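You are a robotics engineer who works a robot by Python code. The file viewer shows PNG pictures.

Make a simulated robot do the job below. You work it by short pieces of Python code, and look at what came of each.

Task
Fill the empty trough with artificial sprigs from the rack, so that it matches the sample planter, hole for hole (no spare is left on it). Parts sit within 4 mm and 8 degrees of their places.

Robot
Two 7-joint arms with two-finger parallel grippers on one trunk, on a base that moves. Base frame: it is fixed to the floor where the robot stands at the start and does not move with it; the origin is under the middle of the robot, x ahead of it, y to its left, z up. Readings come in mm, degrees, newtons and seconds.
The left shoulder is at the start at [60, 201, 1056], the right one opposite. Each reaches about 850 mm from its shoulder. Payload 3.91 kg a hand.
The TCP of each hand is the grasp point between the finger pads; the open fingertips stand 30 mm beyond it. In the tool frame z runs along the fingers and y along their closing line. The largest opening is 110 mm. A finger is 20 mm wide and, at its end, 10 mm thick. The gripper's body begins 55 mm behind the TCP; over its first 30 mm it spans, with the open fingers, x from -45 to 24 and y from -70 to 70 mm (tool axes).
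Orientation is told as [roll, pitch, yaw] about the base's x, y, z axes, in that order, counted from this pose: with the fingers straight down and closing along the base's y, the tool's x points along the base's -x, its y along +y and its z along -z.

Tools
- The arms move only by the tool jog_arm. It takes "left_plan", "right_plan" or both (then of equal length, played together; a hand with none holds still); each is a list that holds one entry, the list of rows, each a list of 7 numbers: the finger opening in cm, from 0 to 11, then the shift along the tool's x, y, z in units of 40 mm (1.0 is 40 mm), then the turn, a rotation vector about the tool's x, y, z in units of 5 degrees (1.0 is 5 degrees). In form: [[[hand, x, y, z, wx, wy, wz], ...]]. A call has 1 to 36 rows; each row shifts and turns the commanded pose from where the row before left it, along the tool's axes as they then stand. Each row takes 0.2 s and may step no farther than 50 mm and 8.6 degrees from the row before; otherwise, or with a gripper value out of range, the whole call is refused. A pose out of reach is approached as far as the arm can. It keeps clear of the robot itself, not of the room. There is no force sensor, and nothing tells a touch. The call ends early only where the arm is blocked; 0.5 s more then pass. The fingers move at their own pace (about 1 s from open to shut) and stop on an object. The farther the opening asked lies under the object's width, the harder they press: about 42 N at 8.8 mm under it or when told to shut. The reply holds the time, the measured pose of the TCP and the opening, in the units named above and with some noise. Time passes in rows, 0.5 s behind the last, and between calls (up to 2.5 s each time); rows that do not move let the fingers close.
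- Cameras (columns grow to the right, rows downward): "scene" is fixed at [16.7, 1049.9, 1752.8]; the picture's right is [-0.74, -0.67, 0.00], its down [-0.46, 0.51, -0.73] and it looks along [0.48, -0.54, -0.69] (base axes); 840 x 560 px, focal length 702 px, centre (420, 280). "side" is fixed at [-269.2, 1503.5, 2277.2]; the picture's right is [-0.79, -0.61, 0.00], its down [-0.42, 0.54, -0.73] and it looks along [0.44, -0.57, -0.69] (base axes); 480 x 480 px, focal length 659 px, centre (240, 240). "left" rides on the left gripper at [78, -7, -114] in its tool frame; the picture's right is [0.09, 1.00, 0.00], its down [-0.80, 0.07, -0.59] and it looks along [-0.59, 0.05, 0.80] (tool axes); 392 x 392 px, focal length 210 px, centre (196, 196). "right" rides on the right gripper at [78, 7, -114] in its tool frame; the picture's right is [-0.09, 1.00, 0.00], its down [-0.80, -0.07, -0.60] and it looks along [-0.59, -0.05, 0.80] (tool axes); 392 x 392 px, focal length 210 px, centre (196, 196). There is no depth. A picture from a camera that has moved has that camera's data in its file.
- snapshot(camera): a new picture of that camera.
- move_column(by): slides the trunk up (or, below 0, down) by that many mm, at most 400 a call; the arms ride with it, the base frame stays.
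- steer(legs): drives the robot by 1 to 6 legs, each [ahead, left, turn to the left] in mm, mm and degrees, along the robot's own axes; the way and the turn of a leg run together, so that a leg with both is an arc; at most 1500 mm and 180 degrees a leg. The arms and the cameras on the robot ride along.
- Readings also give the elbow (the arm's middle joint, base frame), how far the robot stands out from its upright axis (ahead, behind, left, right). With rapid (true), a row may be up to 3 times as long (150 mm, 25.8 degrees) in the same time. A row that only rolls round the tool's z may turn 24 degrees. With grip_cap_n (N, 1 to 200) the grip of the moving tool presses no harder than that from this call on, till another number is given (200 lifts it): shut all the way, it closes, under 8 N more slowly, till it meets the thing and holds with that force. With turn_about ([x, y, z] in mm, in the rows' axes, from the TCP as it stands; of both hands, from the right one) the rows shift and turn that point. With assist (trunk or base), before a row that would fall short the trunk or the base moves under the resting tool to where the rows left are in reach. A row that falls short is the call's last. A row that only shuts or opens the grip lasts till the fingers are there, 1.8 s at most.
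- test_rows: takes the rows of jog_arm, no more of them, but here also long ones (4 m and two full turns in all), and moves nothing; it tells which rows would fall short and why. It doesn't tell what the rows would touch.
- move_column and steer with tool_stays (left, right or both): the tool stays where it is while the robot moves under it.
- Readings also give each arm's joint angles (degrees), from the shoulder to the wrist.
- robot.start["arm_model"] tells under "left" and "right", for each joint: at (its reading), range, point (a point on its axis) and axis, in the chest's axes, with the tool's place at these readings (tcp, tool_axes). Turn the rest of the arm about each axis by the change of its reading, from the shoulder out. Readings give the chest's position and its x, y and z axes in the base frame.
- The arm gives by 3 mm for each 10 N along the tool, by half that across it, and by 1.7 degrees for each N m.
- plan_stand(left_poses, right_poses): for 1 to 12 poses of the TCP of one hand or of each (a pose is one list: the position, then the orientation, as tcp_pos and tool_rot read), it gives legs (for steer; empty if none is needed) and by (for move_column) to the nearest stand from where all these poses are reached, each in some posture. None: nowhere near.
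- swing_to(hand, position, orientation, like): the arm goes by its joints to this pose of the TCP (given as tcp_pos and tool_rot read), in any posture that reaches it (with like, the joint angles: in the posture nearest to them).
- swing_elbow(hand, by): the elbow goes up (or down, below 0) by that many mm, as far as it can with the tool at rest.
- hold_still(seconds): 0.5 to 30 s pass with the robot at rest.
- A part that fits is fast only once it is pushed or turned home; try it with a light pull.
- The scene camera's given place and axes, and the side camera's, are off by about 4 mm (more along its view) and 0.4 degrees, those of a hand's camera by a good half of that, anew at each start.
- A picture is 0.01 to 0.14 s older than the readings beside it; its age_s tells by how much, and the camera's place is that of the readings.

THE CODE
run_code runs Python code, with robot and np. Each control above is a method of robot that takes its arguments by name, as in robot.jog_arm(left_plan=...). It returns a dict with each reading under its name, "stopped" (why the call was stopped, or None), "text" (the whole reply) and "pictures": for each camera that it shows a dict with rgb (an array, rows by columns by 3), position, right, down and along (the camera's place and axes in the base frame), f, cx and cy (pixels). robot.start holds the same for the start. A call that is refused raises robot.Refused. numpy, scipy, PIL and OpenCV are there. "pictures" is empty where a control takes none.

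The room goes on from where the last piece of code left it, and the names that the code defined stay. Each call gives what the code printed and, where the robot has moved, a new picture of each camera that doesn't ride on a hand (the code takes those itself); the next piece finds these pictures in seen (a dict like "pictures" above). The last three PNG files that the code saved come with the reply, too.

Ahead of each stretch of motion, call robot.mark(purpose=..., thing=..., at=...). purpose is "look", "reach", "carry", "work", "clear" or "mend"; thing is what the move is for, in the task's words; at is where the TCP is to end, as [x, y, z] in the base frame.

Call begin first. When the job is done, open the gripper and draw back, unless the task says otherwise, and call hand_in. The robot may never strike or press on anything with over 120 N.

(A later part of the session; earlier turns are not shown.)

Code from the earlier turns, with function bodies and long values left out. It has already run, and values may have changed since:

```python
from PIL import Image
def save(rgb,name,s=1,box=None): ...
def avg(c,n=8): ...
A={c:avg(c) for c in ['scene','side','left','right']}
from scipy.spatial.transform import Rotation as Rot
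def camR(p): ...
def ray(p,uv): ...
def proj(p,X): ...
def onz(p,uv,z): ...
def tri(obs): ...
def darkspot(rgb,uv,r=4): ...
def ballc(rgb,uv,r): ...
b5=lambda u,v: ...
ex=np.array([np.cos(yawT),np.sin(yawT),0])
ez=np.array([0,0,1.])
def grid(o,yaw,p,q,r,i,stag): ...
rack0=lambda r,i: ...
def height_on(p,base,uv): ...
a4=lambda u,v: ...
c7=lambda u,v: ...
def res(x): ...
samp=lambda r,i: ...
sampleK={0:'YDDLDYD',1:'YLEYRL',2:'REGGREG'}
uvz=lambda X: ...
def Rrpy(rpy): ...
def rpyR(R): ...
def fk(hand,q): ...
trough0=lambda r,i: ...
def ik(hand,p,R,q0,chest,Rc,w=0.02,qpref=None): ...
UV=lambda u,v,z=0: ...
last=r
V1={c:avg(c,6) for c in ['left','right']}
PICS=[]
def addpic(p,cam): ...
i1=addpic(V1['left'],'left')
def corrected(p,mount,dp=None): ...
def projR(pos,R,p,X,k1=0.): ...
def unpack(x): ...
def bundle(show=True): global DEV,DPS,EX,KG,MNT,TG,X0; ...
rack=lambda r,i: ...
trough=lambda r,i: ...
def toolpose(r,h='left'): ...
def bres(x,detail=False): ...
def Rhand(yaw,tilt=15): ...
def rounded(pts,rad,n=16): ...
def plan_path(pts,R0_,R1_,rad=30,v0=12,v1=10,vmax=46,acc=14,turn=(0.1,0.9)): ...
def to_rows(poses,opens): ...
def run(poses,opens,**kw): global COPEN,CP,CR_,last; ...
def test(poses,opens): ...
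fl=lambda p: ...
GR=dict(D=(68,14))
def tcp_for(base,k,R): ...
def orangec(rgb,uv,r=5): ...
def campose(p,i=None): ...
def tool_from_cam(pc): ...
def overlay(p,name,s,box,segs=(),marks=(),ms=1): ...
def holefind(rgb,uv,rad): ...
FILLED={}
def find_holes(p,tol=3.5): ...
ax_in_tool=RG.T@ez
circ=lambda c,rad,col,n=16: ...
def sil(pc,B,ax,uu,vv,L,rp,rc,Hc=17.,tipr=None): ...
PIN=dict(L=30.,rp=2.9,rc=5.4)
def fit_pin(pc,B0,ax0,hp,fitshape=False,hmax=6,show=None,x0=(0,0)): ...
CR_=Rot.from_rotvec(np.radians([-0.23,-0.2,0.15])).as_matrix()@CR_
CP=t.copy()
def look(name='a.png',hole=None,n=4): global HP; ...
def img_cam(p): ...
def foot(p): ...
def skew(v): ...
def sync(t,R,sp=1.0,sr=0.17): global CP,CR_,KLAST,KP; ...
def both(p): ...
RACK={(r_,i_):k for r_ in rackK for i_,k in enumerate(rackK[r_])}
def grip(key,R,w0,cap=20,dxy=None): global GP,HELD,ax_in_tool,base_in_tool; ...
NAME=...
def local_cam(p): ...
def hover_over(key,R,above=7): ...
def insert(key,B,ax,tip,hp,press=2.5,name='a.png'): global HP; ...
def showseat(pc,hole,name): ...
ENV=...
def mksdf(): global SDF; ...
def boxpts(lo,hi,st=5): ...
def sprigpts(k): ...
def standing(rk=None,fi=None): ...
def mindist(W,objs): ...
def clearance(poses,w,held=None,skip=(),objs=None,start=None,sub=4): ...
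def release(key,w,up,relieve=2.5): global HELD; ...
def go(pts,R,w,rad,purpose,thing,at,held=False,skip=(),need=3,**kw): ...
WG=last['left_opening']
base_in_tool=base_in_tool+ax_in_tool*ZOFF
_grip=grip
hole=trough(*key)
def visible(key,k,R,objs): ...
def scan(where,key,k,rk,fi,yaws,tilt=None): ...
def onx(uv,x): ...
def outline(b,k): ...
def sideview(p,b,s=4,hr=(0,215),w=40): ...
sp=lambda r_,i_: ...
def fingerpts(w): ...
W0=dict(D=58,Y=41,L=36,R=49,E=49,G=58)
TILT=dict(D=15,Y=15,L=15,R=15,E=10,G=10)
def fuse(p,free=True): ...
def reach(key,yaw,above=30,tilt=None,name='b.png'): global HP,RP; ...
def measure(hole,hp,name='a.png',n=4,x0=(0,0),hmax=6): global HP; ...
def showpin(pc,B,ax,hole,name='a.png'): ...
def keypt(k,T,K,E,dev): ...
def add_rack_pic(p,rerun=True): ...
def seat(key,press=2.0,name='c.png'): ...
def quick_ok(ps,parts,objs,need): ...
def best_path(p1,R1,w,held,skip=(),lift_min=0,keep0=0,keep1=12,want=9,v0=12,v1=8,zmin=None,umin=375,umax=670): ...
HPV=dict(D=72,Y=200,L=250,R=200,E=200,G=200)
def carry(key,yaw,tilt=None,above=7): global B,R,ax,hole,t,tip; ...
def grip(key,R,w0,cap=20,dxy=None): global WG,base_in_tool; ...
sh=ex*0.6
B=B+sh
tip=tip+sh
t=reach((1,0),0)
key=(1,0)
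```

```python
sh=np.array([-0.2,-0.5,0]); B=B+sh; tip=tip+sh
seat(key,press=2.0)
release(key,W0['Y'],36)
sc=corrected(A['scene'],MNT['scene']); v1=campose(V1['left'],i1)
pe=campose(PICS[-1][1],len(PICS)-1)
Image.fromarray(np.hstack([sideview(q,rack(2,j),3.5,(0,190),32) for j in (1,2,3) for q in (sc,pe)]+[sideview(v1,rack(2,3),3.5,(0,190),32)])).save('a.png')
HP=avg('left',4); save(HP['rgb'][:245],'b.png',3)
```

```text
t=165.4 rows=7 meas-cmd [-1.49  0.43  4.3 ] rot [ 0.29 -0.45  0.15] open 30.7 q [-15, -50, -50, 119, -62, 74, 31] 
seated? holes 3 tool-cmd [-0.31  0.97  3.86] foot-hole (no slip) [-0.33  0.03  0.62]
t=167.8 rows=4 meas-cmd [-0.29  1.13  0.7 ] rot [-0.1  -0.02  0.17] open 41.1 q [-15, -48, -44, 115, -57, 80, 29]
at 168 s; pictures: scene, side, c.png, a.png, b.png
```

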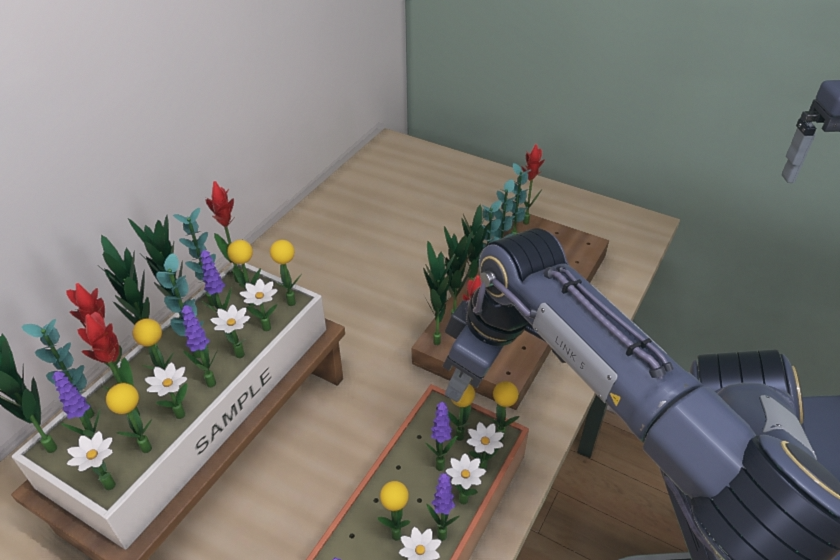

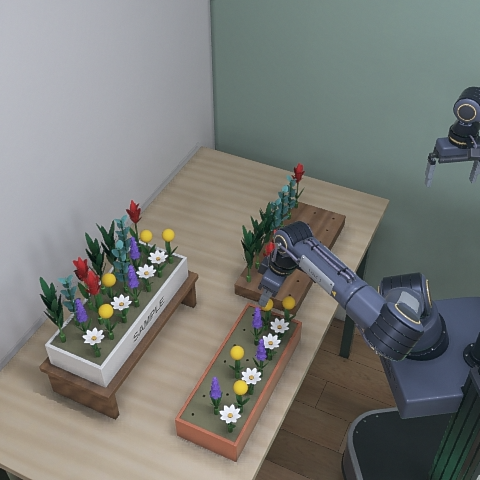

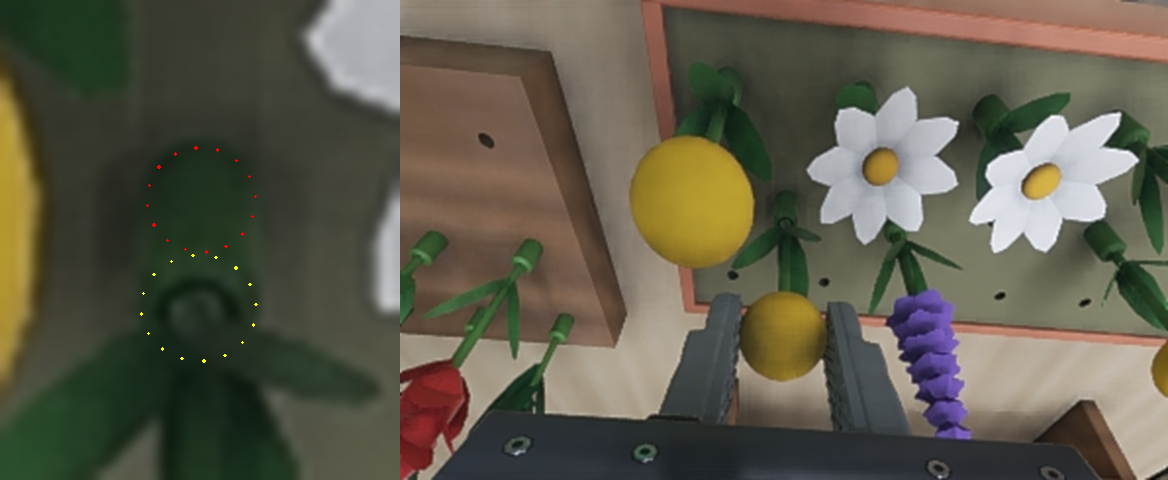

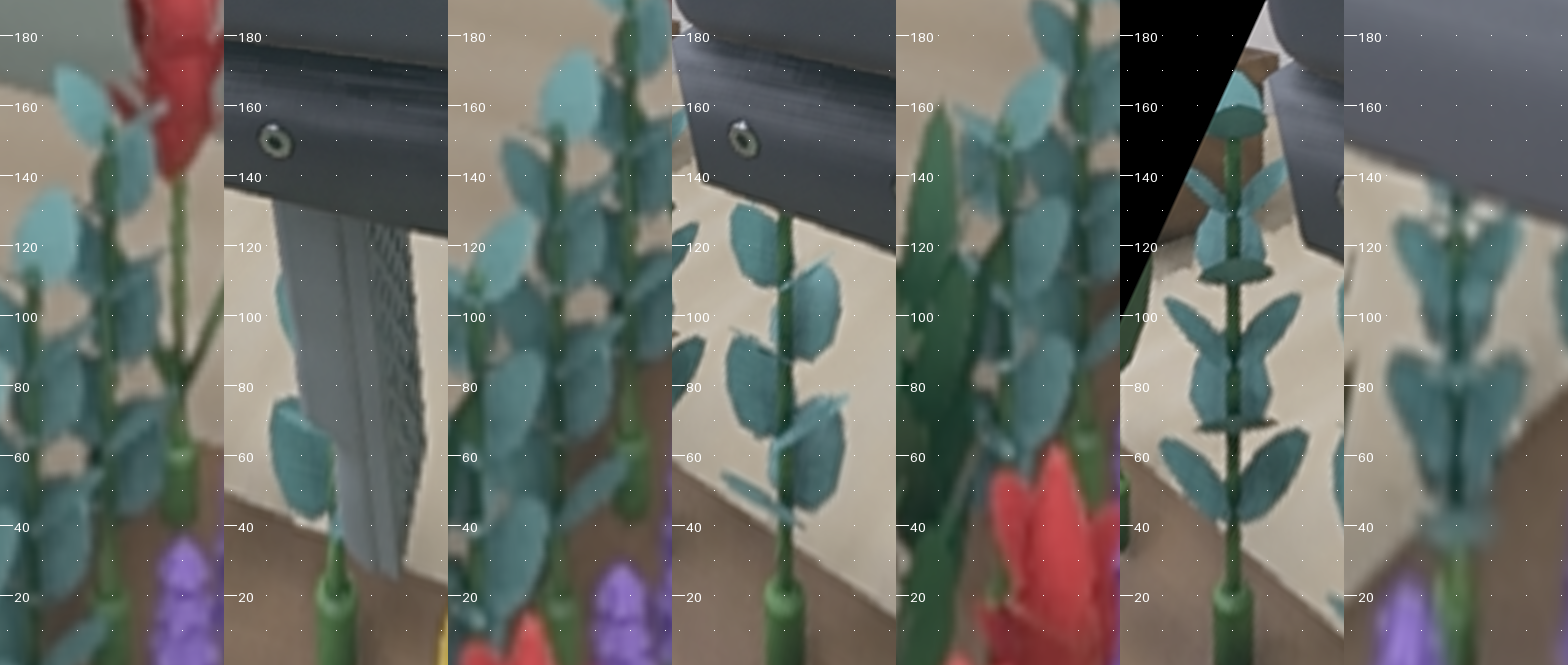

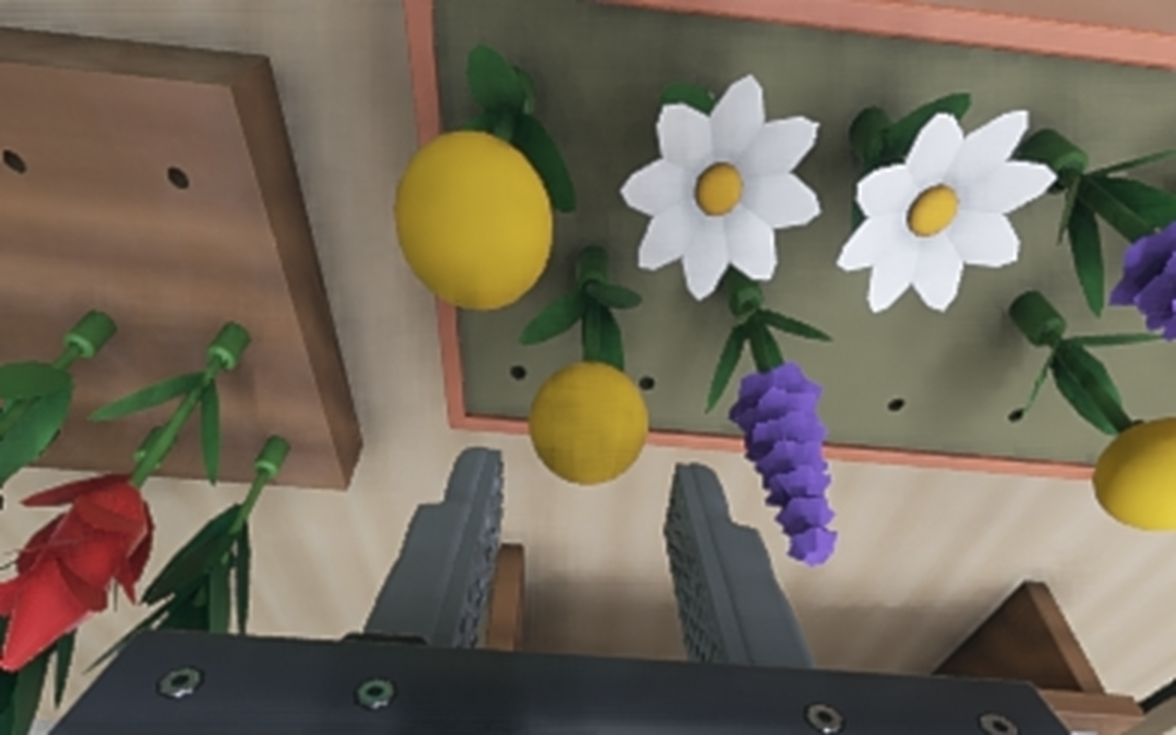

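```python
ENV['E']=[(0,5.5),(38,5.5),(60,22),(105,20),(168,17)]; mksdf()
GR.update(E=(132,5)); W0.update(E=46)
yaws=list(range(-120,136,15)); print(' '*11,''.join(f'{y:>4}' for y in yaws))
rk=dict(RACK); fi=dict(FILLED)
SEQ=[((2,1),(2,5)),((2,2),(2,1)),((2,3),(1,2)),((1,6),(2,4)),((1,5),(1,4)),((2,0),(2,0)),((2,6),(2,6)),((2,5),(2,3)),((2,4),(2,2))]
for a,b in SEQ:
    k=rk[a]; assert sampleK[b[0]][b[1]]==k
    scan('rack',a,k,rk,fi,yaws); scan('trough',b,k,rk,fi,yaws); del rk[a]; fi[b]=k
```

```text
-120-105 -90 -75 -60 -45 -30 -15   0  15  30  45  60  75  90 105 120 135
E ra (2, 1)   17  20  20  20  17   8   1  -2  -0  -2  -1   8  16  21  22  21  16   8
E tr (2, 5)   10   8  13  22  31  38 44x  38  32  23  13   8  10   9  10  16  24  31
E ra (2, 2)   18  15  15  15  18   8   1  -0   2   0   4  10  18  24  31  24  18  10
E tr (2, 1)   10   8   7   7   8   7 12x  20  28  23  13   8  10   9  10   7   8   7
E ra (2, 3)   -8  -4  -2  -4  -8 -16 -16 -14 -12 -10  -7  -5  -4  -1   1  -1  -4  -5
E tr (1, 2)   10   8  13  22  24  16 10x   7   7   6   6   8  10   9 10x  16  20  12
R ra (1, 6)  -10  -5  -3  -4   0   6   2  -2  -2  -4  -1   3  -1  -6  -6  -5 -10  -6
R tr (2, 4)   13 19x 14x 14x  13   5  -4  -5  -4  -4 -1x   6  14  21  17  13  13   6
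R ra (1, 5)  -10  -5  -5  -6  -1   3   7  11  15  11   7   3  -1  -6  -6  -5 -10  -6
R tr (1, 4)   -6  -6 -3x  -5  -4  -3 -1x   6  11   5  -2  -6  -6 -7x -4x  -3  -4 -5x
R ra (2, 0)   99  99  99  99  99  99  99  99  99  99  99  99  99  99  99  99  99  99
R tr (2, 0)   13 13x 17x 20x  13   5 -4x  -5  -4  -4  -1   6  13  14  14  19  14   6
G ra (2, 6)   12  20  24  20  12   3  -6 -12 -12 -14 -10   0   8  12  12  12   8   0
G tr (2, 6)   16  19  10   8  10   7  -2  -7  -8  -8  -0  11  19 27x 17x 10x  10   8
G ra (2, 5)   12  20  24  20  12   3  -6 -12 -12 -14 -10   0   8  12  12  12   8   0
G tr (2, 3)   16  7x -2x -7x  -7  -8  -0  -8  -7 -7x -5x  5x  14  11  -0  -8  -7  -7
G ra (2, 4)   17  15  17  17  23  33  43  50  58  50  43  33  24  17  17  15  17  25
G tr (2, 2)  -7x -8x -0x  8x   4 -3x-12x-17x -16 -16 -10  -8  -7 -7x -2x  7x   9  -0
at 168 s; pictures: none, as the robot has not moved
```

```python
GR.update(E=(136,5))
t=reach((2,1),-60,above=60)
grip((2,1),RP,W0['E'],dxy=-(t-CP)*[.5,.5,0])
pc=campose(fuse(GP)); overlay(pc,'a.png',3,(0,0,392,245),[],circ(rack(2,1),5.5,(255,0,0))+[(rack(2,1)+ez*h,(255,255,0)) for h in range(0,170,10)],1.5); None
```

```text
path 537 mm up 40 down 55 du (None, None) rows 14 {'fingers': (6.0, ('rack', 2, 1, 'E')), 'body': (66.2, ('trough', 1, 1, 'L'))}
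t=171.7 rows=14 meas-cmd [-1.25 -0.31  1.  ] rot [ 0.02  0.28 -0.03] open 45.9 q [-15, 38, -51, 61, 16, 75, -32] 
[((0, 0), None, [0.9, -0.3]), ((1, 0), None, [0.9, -0.2]), ((1, 1), None, [1.1, -0.3])]
tool-cmd [-0.44 -0.83  0.76] K [458.74  86.95 883.08  12.06]
t=174.9 rows=5 meas-cmd [-0.38  0.41  0.1 ] rot [-0.35  0.09 -0.05] open 31.7 q [-14, 41, -51, 68, 19, 65, -35] 
base in tool [ 23.62  -0.08 139.1 ]
at 175 s; pictures: scene, side, b.png, a.png
```

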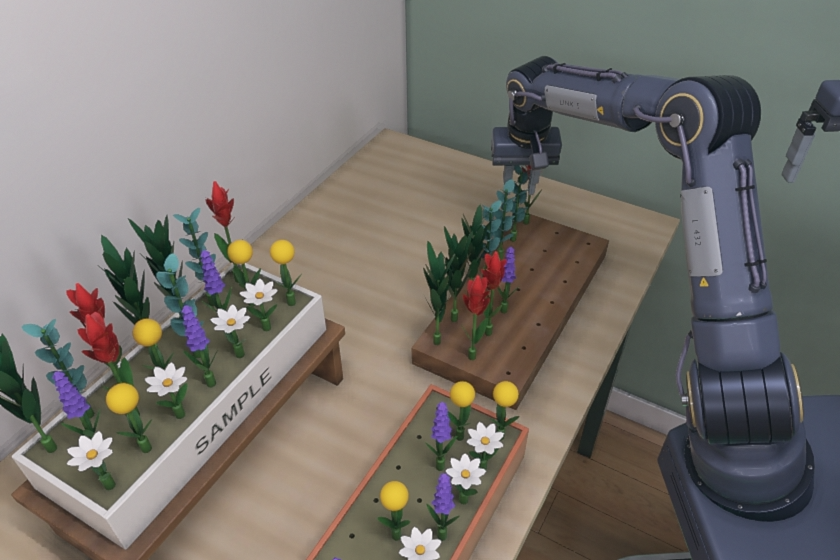

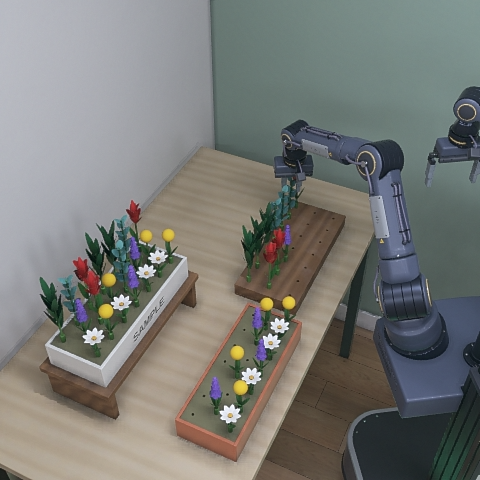

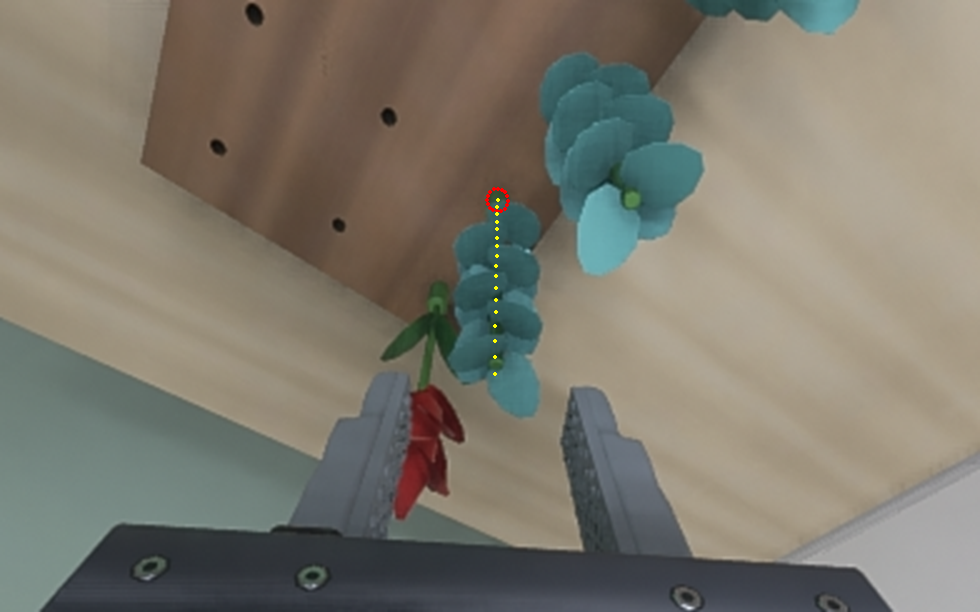

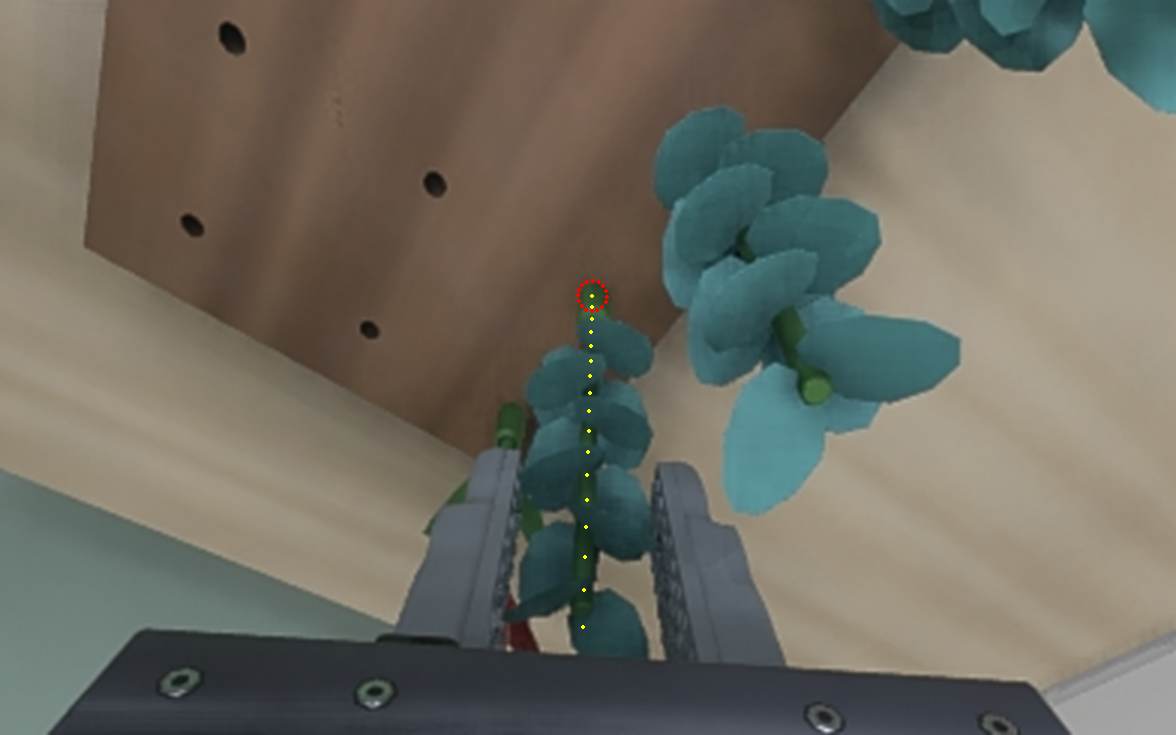

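```python
key=(2,5); carry(key,-60,above=17); print(uvz(np.array(last['left_elbow'])))
```

```text
path 929 mm up 115 down 82 du (-115, None) rows 23 {'fingers': (17.6, ('rack', 2, 0, 'R')), 'body': (25.7, ('rack', 2, 2, 'E')), 'sprig': (9.0, ('rack', 1, 6, 'R'))}
t=180.6 rows=23 meas-cmd [ 1.68  1.87 -0.72] rot [-0.02 -0.28  0.14] open 31.6 q [-36, -47, -78, 50, -53, 103, -83] 
holes 4 dp [-0.37 -0.96 -0.52] fit [0.79 0.26] 0.019 [0.01 0.17] tip-hole [ 1.92 -1.06 15.71] foot-hole [ 1.74 -1.01 44.21] tilt [-0.36  0.11] tool-cmd [ 0.47 -0.44 -1.3 ]
[ 224.9   667.53 1223.4 ]
at 181 s; pictures: scene, side, a.png
```

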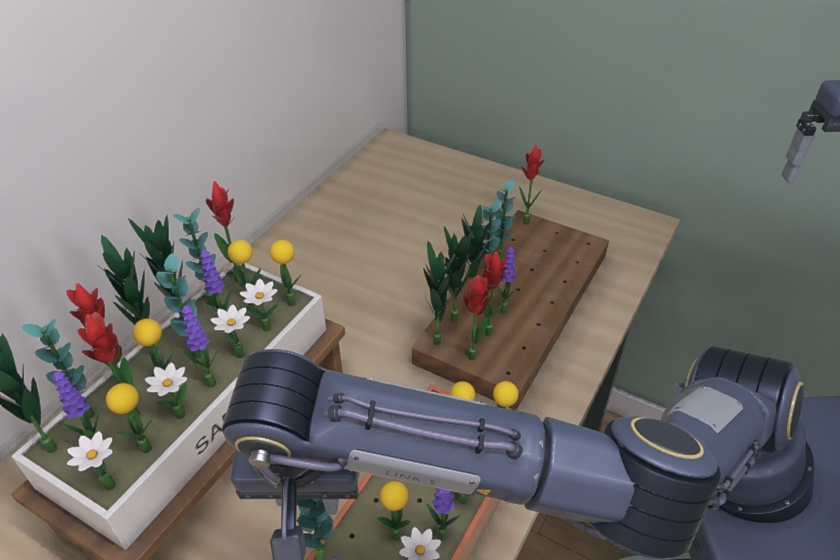

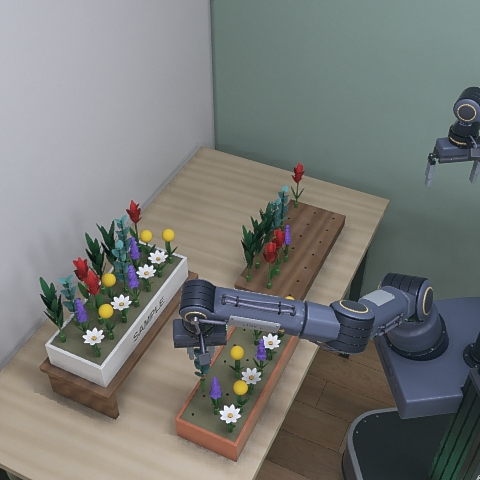

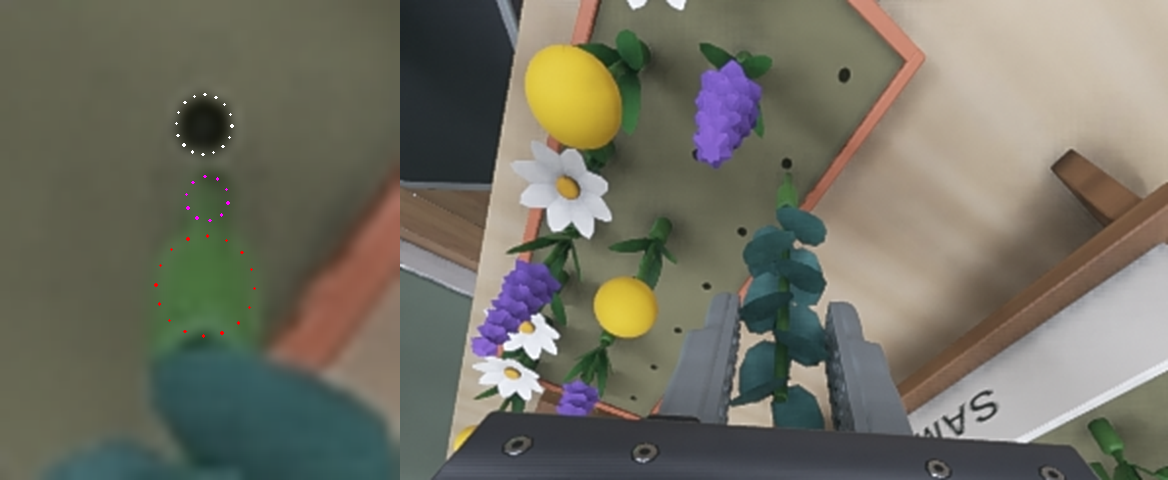

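```python
def insert(key,B,ax,tip,hp,press=2.5,name='a.png'):
    hole=trough(*key); d=(hole-tip)*[1,1,0]; gap=(tip-hole)[2]-1.0; depth=(B-hole)[2]
    d2=(hole-(B+ax*hp))*[1,1,0]
    p0=CP.copy()
    zs=[max(gap-6,0.3*gap),gap-2,gap+1,gap+5,gap+12,gap+21,depth-2,depth+press]
    ws=[0,0,0,0,0.3,0.7,1,1]
    ps=[(p0+d*(1-w)+d2*w-ez*z,CR_) for z,w in zip(zs,ws)]
    robot.mark(purpose='carry',thing=NAME[HELD],at=fl(ps[-1][0]+ez*press))
    run(ps,0)
    global HP
    HP=p=avg('left',4); pc,hs,dp=img_cam(fuse(p,False)); t,R=tool_from_cam(pc)
    print('seated? holes',len(hs),'tool-cmd',t-CP,'foot-hole (no slip)',(t+R@base_in_tool-hole))
    showseat(pc,hole,name)
    return (t+R@base_in_tool-hole)[2],(t-CP)[2]
seat(key,press=2.0)
release(key,W0['E'],70)
t=reach((2,2),-60,above=60)
grip((2,2),RP,W0['E'],dxy=-(t-CP)*[.5,.5,0])
key=(2,1); carry(key,-10,above=17); print(uvz(np.array(last['left_elbow'])))
```

```text
t=182.6 rows=8 meas-cmd [1.33 1.54 2.68] rot [-0.01 -0.27  0.14] open 31.0 q [-34, -51, -79, 56, -54, 97, -82] 
seated? holes 2 tool-cmd [0.15 0.9  0.97] foot-hole (no slip) [ 0.13  1.62 -0.02]
t=184.6 rows=5 meas-cmd [-0.47  1.44 -1.12] rot [-0.07 -0.19  0.12] open 46.3 q [-37, -45, -78, 45, -52, 107, -85] 
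path 692 mm up 0 down 55 du (None, None) rows 17 {'fingers': (6.0, ('rack', 2, 2, 'E')), 'body': (65.3, ('rack', 2, 4, 'G'))}
t=189.2 rows=17 meas-cmd [1.48 1.55 0.9 ] rot [-0.01 -0.14  0.12] open 46.3 q [-125, -37, -110, 70, -55, 86, 2] 
[((0, 0), None, [0.5, -0.7]), ((0, 1), None, [0.5, -0.9]), ((1, 0), None, [0.5, -0.6]), ((1, 1), None, [0.6, -0.7]), ((1, 2), None, [0.7, -0.8])]
tool-cmd [ 0.87 -0.08  0.39] K [458.91  87.02 882.94  12.07]
t=192.2 rows=5 meas-cmd [-1.37  2.42 -0.57] rot [0.21 0.06 0.02] open 31.1 q [-122, -41, -112, 77, -58, 79, 5] 
base in tool [ 22.24  -0.07 139.15]
path 717 mm up 115 down 102 du (125, 115) rows 18 {'fingers': (18.7, ('rack', 2, 3, 'E')), 'body': (25.8, ('rack', 2, 3, 'E')), 'sprig': (9.8, ('rack', 2, 6, 'G'))}
t=196.8 rows=18 meas-cmd [-0.43  2.62  0.25] rot [-0.3   0.09  0.05] open 31.1 q [-19, -38, -55, 95, -47, 83, 5] 
holes 3 dp [-0.75  0.77 -0.29] fit [0.44 0.44] 0.016 [0.01 0.17] tip-hole [-0.64  1.9  16.96] foot-hole [-0.73  1.9  45.46] tilt [-0.18 -0.  ] tool-cmd [-1.07  1.76 -0.03]
[ 180.91  626.48 1285.2 ]
at 197 s; pictures: scene, side, c.png, b.png, a.png
```

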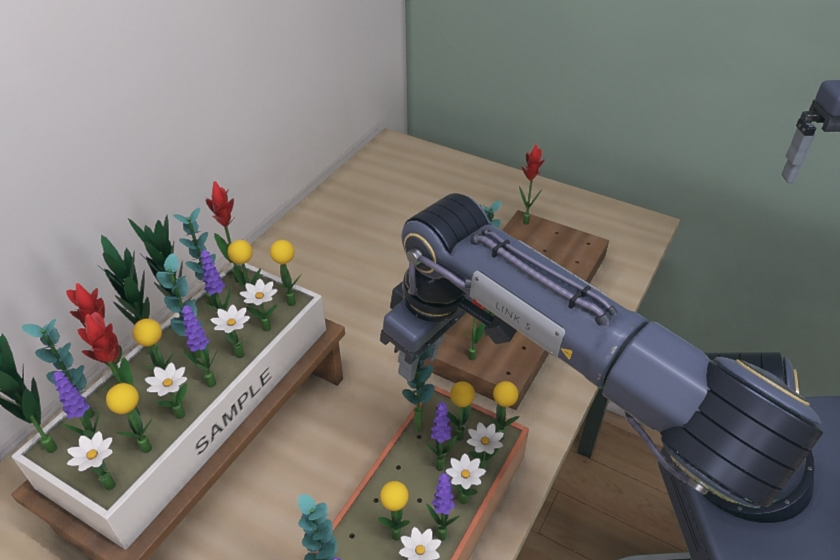

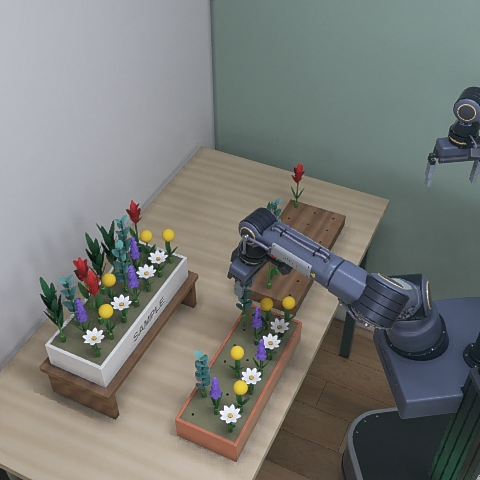

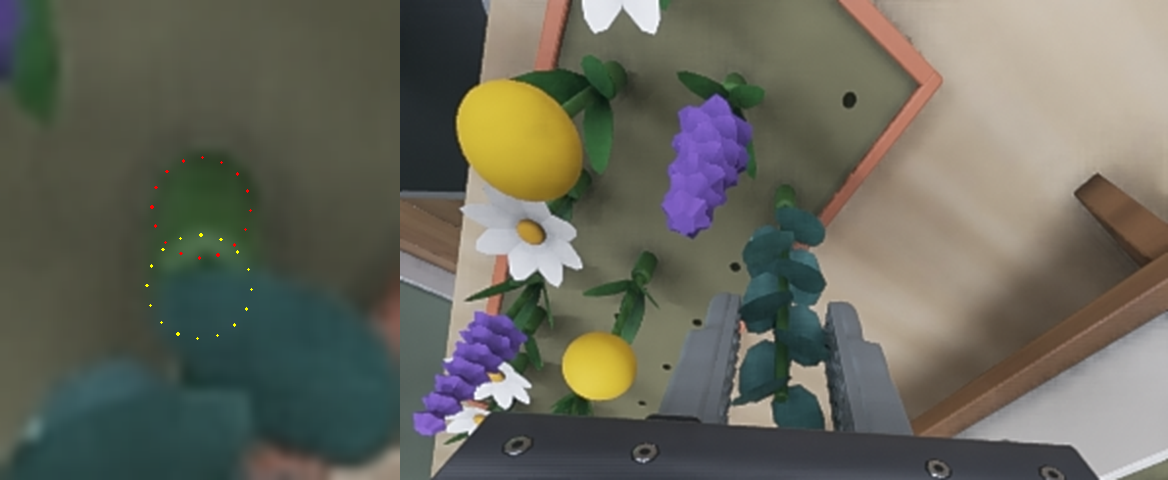

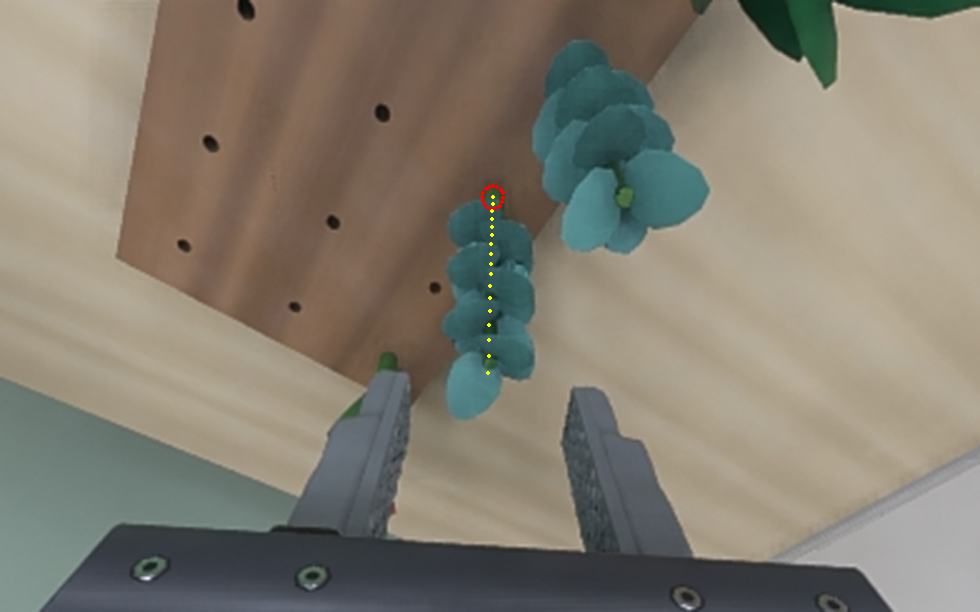

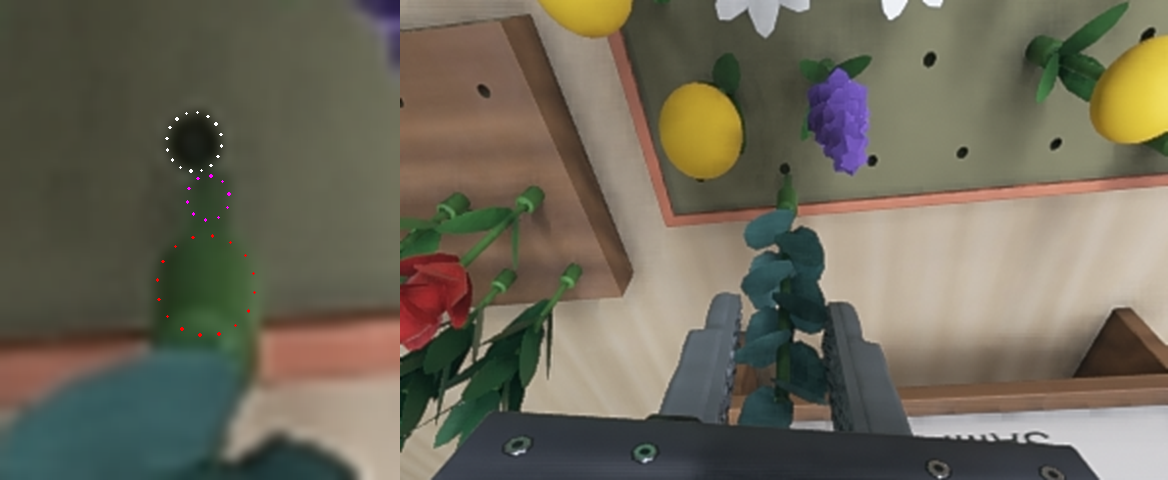

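```python
chest=np.array([-106.7,300.5,1056.3]); Rch=Rot.from_euler('z',-44.5,degrees=True).as_matrix()
def armpts(q):
    t_,_,pts=fk('left',np.array(q,float)); return [uvz(chest+Rch@pts[j]).round(0) for j in (1,3,5)]
print(armpts([-122,-41,-112,77,-58,79,5]),armpts([-14,41,-51,68,19,65,-35]))
sh=np.array([0.1,-0.3,0]); B=B+sh; tip=tip+sh
seat(key,press=2.0)
release(key,W0['E'],70)
rk=dict(RACK); fi=dict(FILLED)
print(' '*11,''.join(f'{y:>4}' for y in yaws))
scan('rack',(2,4),'G',rk,fi,yaws); scan('trough',(2,6),'G',rk,fi,yaws)
sc=corrected(A['scene'],MNT['scene']); v1=campose(V1['left'],i1); sn=corrected(avg('scene',4),MNT['scene']); sdd=corrected(A['side'],MNT['side'])
Image.fromarray(np.hstack([sideview(q,rack(2,j),3.5,(0,225),36) for j in (4,5,6) for q in (sc,v1)])).save('a.png')
```

```text
[array([ 158.,  377., 1057.]), array([ 443.,  425., 1232.]), array([ 578.,  144., 1225.])] [array([ 158.,  378., 1057.]), array([ 308.,  219., 1315.]), array([ 574.,   80., 1229.])]
t=198.7 rows=8 meas-cmd [-0.55  1.64  3.17] rot [-0.19 -0.11  0.06] open 31.1 q [-21, -38, -61, 101, -50, 75, 6] 
seated? holes 3 tool-cmd [-0.61  0.93  3.2 ] foot-hole (no slip) [ 0.67 -0.87  1.3 ]
t=200.6 rows=5 meas-cmd [-1.15 -1.46  0.47] rot [-0.19 -0.01  0.06] open 46.2 q [-18, -36, -52, 92, -46, 86, 4] 
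            -120-105 -90 -75 -60 -45 -30 -15   0  15  30  45  60  75  90 105 120 135
G ra (2, 4)    8  12  12  12   8   0 -10 -14 -12 -12  -6   3  12  17  17  15  12   3
G tr (2, 6)   16  19  10   8  10   7  -2  -7  -8  -8  -0  10  19 27x 17x 10x  10   8
at 201 s; pictures: scene, side, c.png, a.png
```

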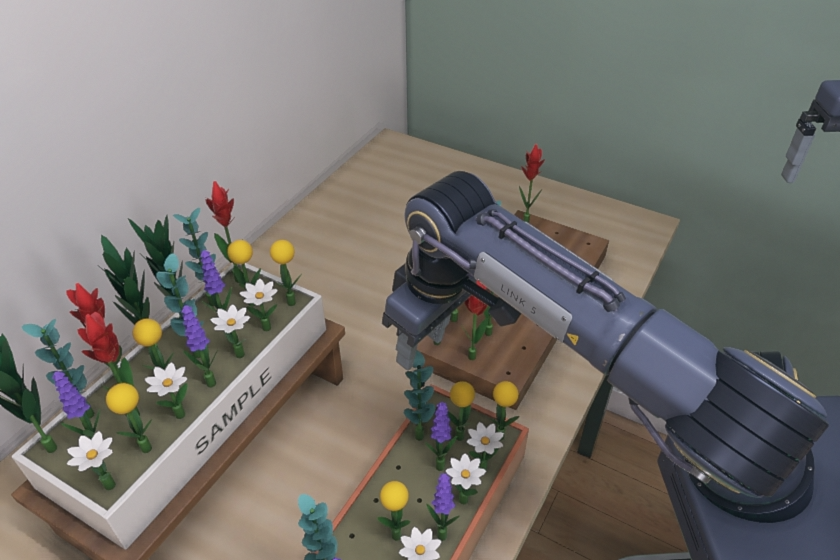

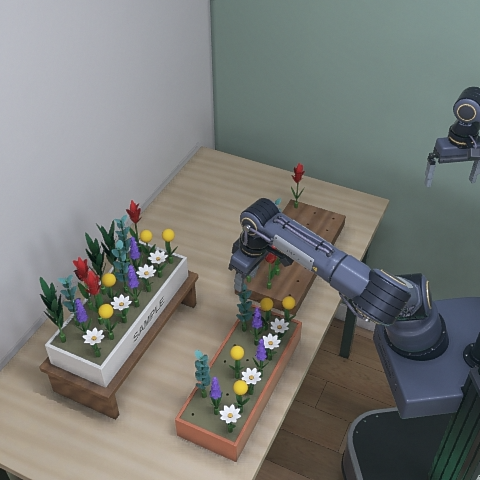

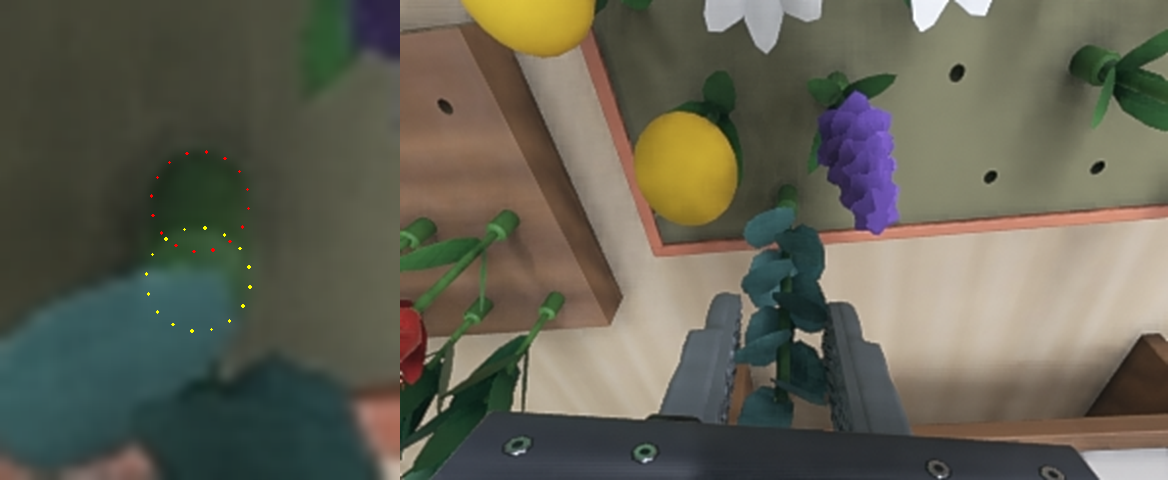

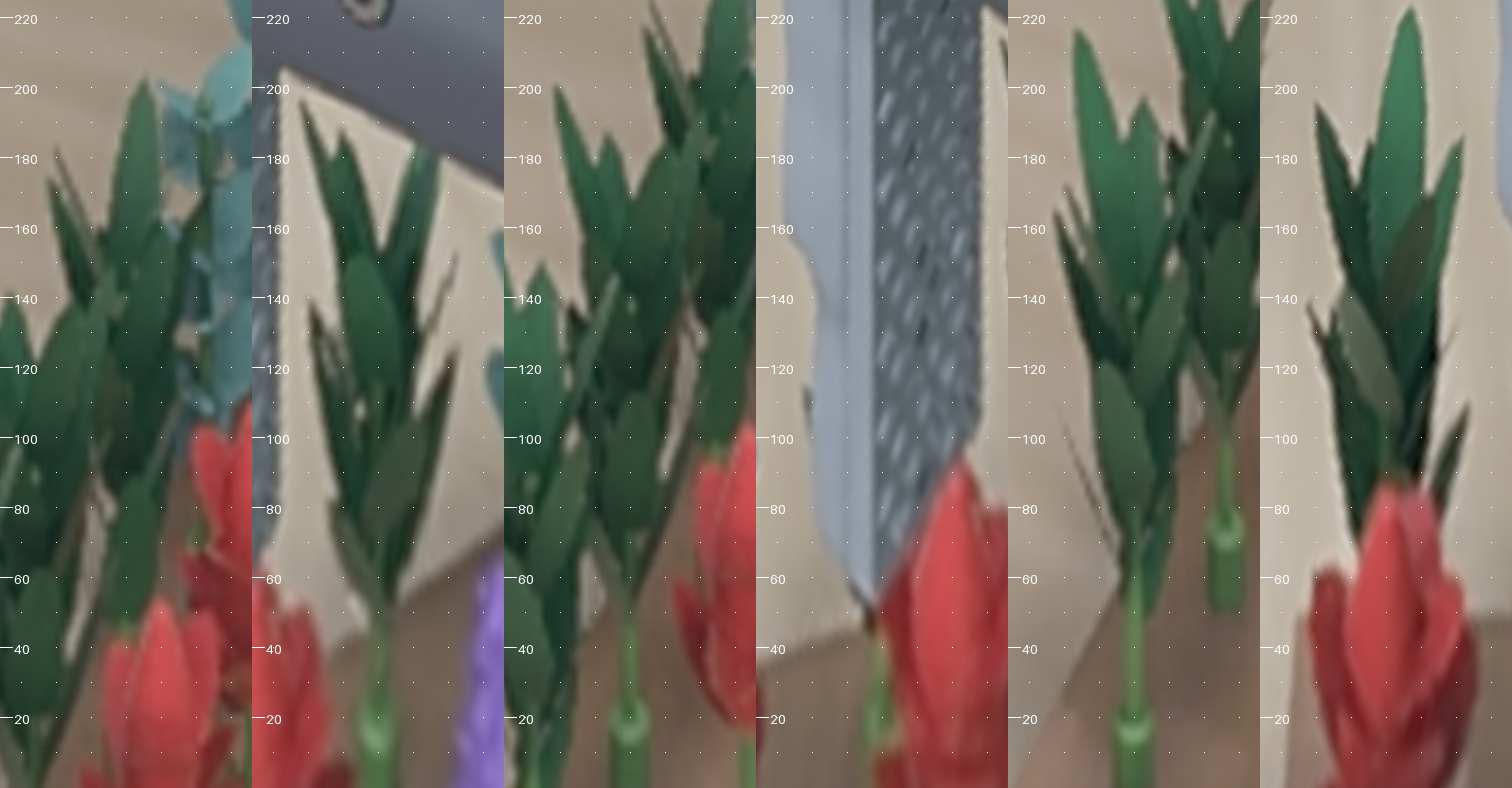

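```python
ENV['G']=[(0,5.5),(45,5.5),(100,23.5),(202,23.5)]; mksdf(); W0['G']=55
t=reach((2,4),65,above=65)
grip((2,4),RP,W0['G'],dxy=-(t-CP)*[.5,.5,0])
pc=campose(fuse(GP)); overlay(pc,'a.png',3,(0,0,392,245),[],circ(rack(2,4),5.5,(255,0,0))+[(rack(2,4)+ez*h,(255,255,0)) for h in range(0,170,10)],1.5); None
print(uvz(np.array(last['left_elbow'])))
```

```text
path 328 mm up 0 down 15 du (None, None) rows 12 {'fingers': (3.6, ('rack', 2, 4, 'G')), 'body': (78.2, ('rack', 2, 4, 'G'))}
t=203.5 rows=12 meas-cmd [ 0.91 -0.09  1.23] rot [0.02 0.1  0.12] open 55.5 q [-14, 22, -51, 72, -10, 82, 89] 
[((0, 4), None, [-1.3, -1.5]), ((0, 5), None, [-1.2, -1.2]), ((0, 6), None, [-1.1, -0.9])]
tool-cmd [-0.76  0.79  0.95] K [459.37  86.96 882.48  12.06]
t=206.2 rows=5 meas-cmd [-0.02 -0.12  1.1 ] rot [-0.17  0.14  0.02] open 42.5 q [-12, 26, -52, 80, -6, 71, 89] 
base in tool [ 27.1    0.51 163.4 ]
[ 299.66  299.24 1354.3 ]
at 206 s; pictures: scene, side, b.png, a.png
```

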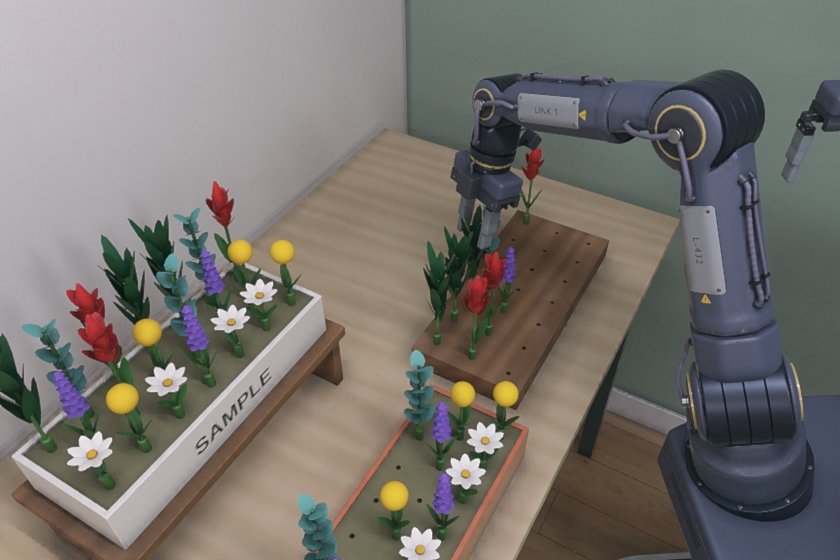

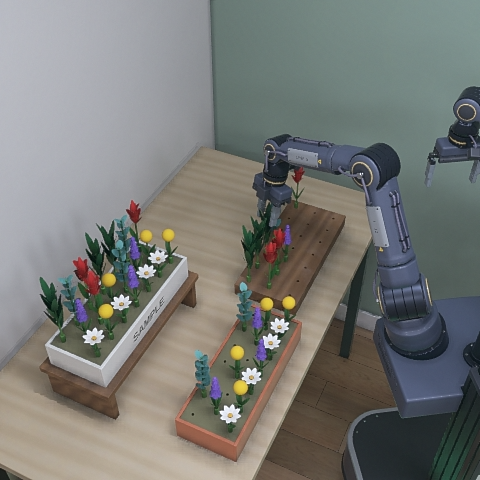

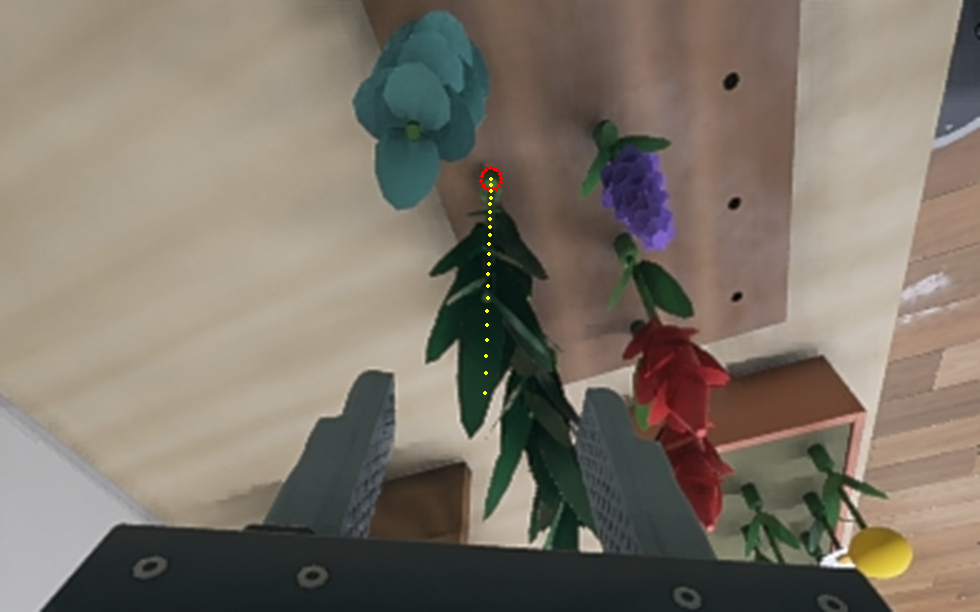

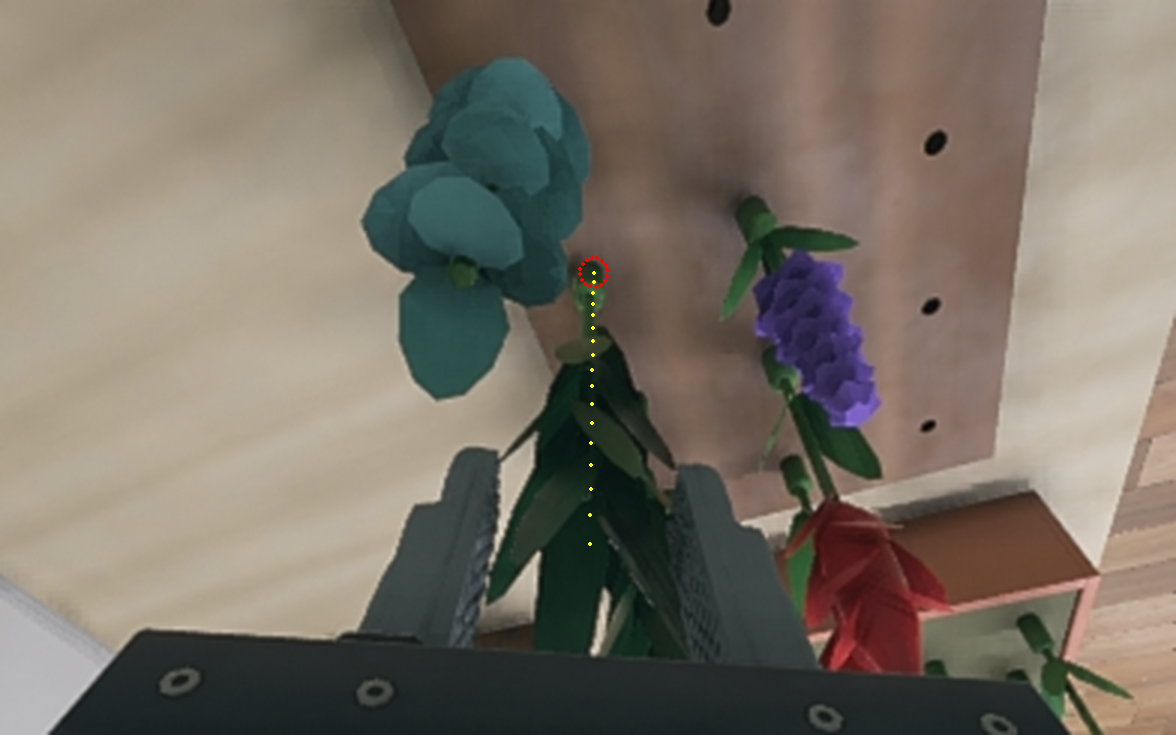

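```python
key=(2,6)
robot.mark(purpose='carry',thing=NAME[HELD],at=fl(hover_over(key,Rhand(60,10),0)-ez*28))
run(plan_path([CP,CP+ez*50],CR_,CR_,v0=10,v1=14),0)
t,R,B,ax,tip=measure(rack(2,4),HPV['G'])
```

```text
t=207.3 rows=3 meas-cmd [-1.32 -1.02 -0.4 ] rot [-0.17  0.14  0.02] open 42.5 q [-14, 23, -52, 74, -8, 79, 89] 
holes 0 dp [0. 0. 0.] fit [ 1.64 -0.62] 0.025 [-0.08  0.26] tip-hole [ 0.58  1.64 21.6 ] foot-hole [ 0.46  1.44 50.1 ] tilt [-0.24 -0.41] tool-cmd [-0.87 -0.14 -0.12]
at 207 s; pictures: scene, side, a.png
```

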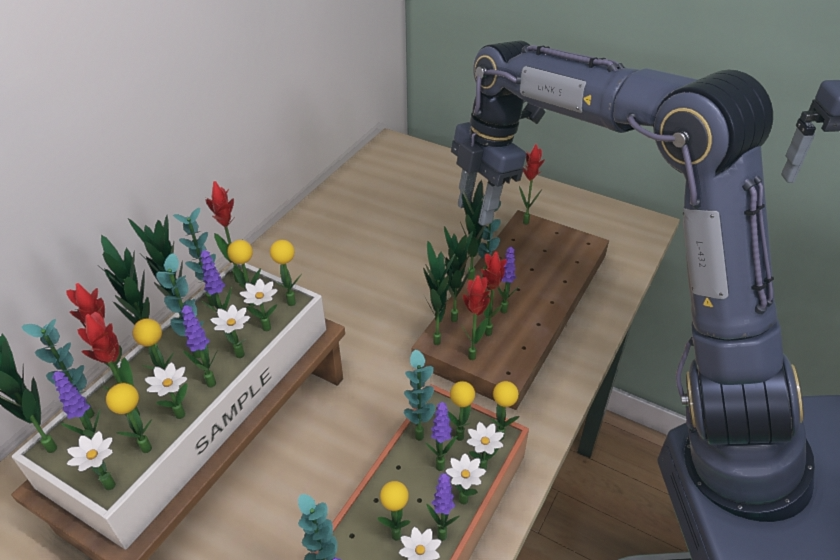

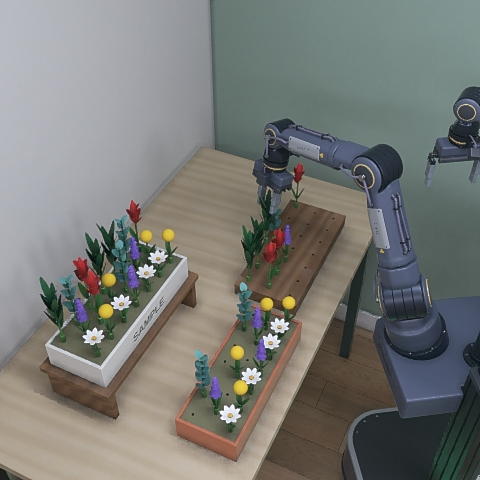

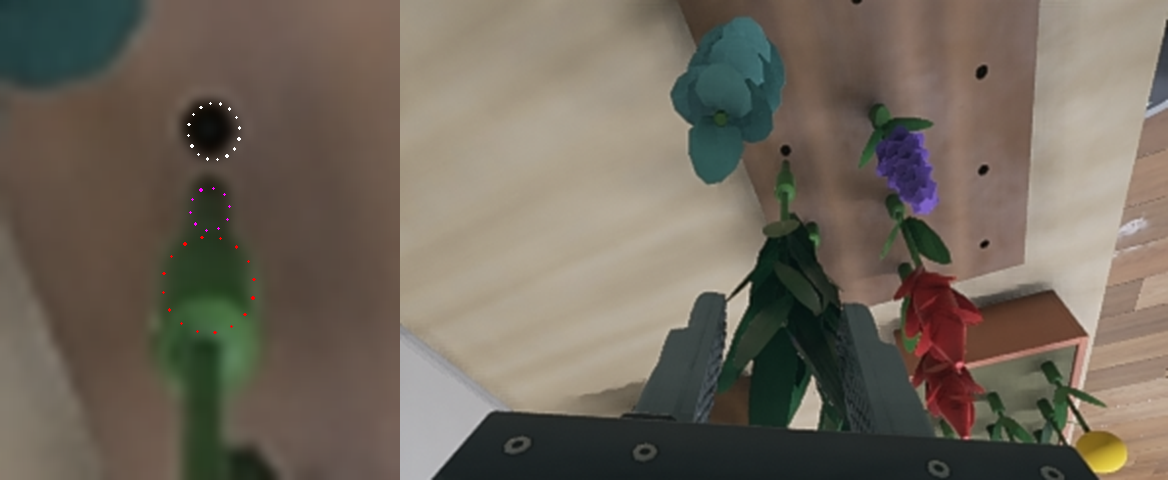

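```python
def carry(key,yaw,tilt=None,above=7,lifted=False):
    global hole,t,R,B,ax,tip
    R1=Rhand(yaw,TILT[HELD] if tilt is None else tilt); hole=trough(*key); hv=hover_over(key,R1,above)
    off=-(R1@base_in_tool)[2]
    ps=best_path(hv,R1,WG,True,lift_min=0 if lifted else 55,keep0=0 if lifted else 34,keep1=12,v0=10,v1=7,zmin=917+9+PIN['L']+off)
    robot.mark(purpose='carry',thing=NAME[HELD],at=fl(hv-ez*(PIN['L']+above)))
    run(ps,0)
    t,R,B,ax,tip=measure(hole,HPV[HELD]); sync(*both(HP)); print('elbow',uvz(np.array(last['left_elbow'])))
carry(key,55,above=17,lifted=True)
```

```text
path 736 mm up 80 down 22 du (65, 65) rows 19 {'fingers': (16.9, ('rack', 2, 5, 'G')), 'body': (76.1, ('rack', 2, 5, 'G')), 'sprig': (9.2, ('trough', 2, 5, 'E'))}
t=211.6 rows=19 meas-cmd [-1.35  1.33 -0.84] rot [0.04 0.09 0.02] open 42.3 q [87, 26, -48, 48, 34, 86, -10] 
holes 0 dp [0. 0. 0.] fit [ 1.62 -0.18] 0.02 [0.   0.17] tip-hole [-0.57  2.56 16.67] foot-hole [-0.68  2.29 45.17] tilt [-0.21 -0.55] tool-cmd [-1.29  0.7  -0.34]
elbow [ 363.14  505.04 1293.3 ]
at 212 s; pictures: scene, side, a.png
```

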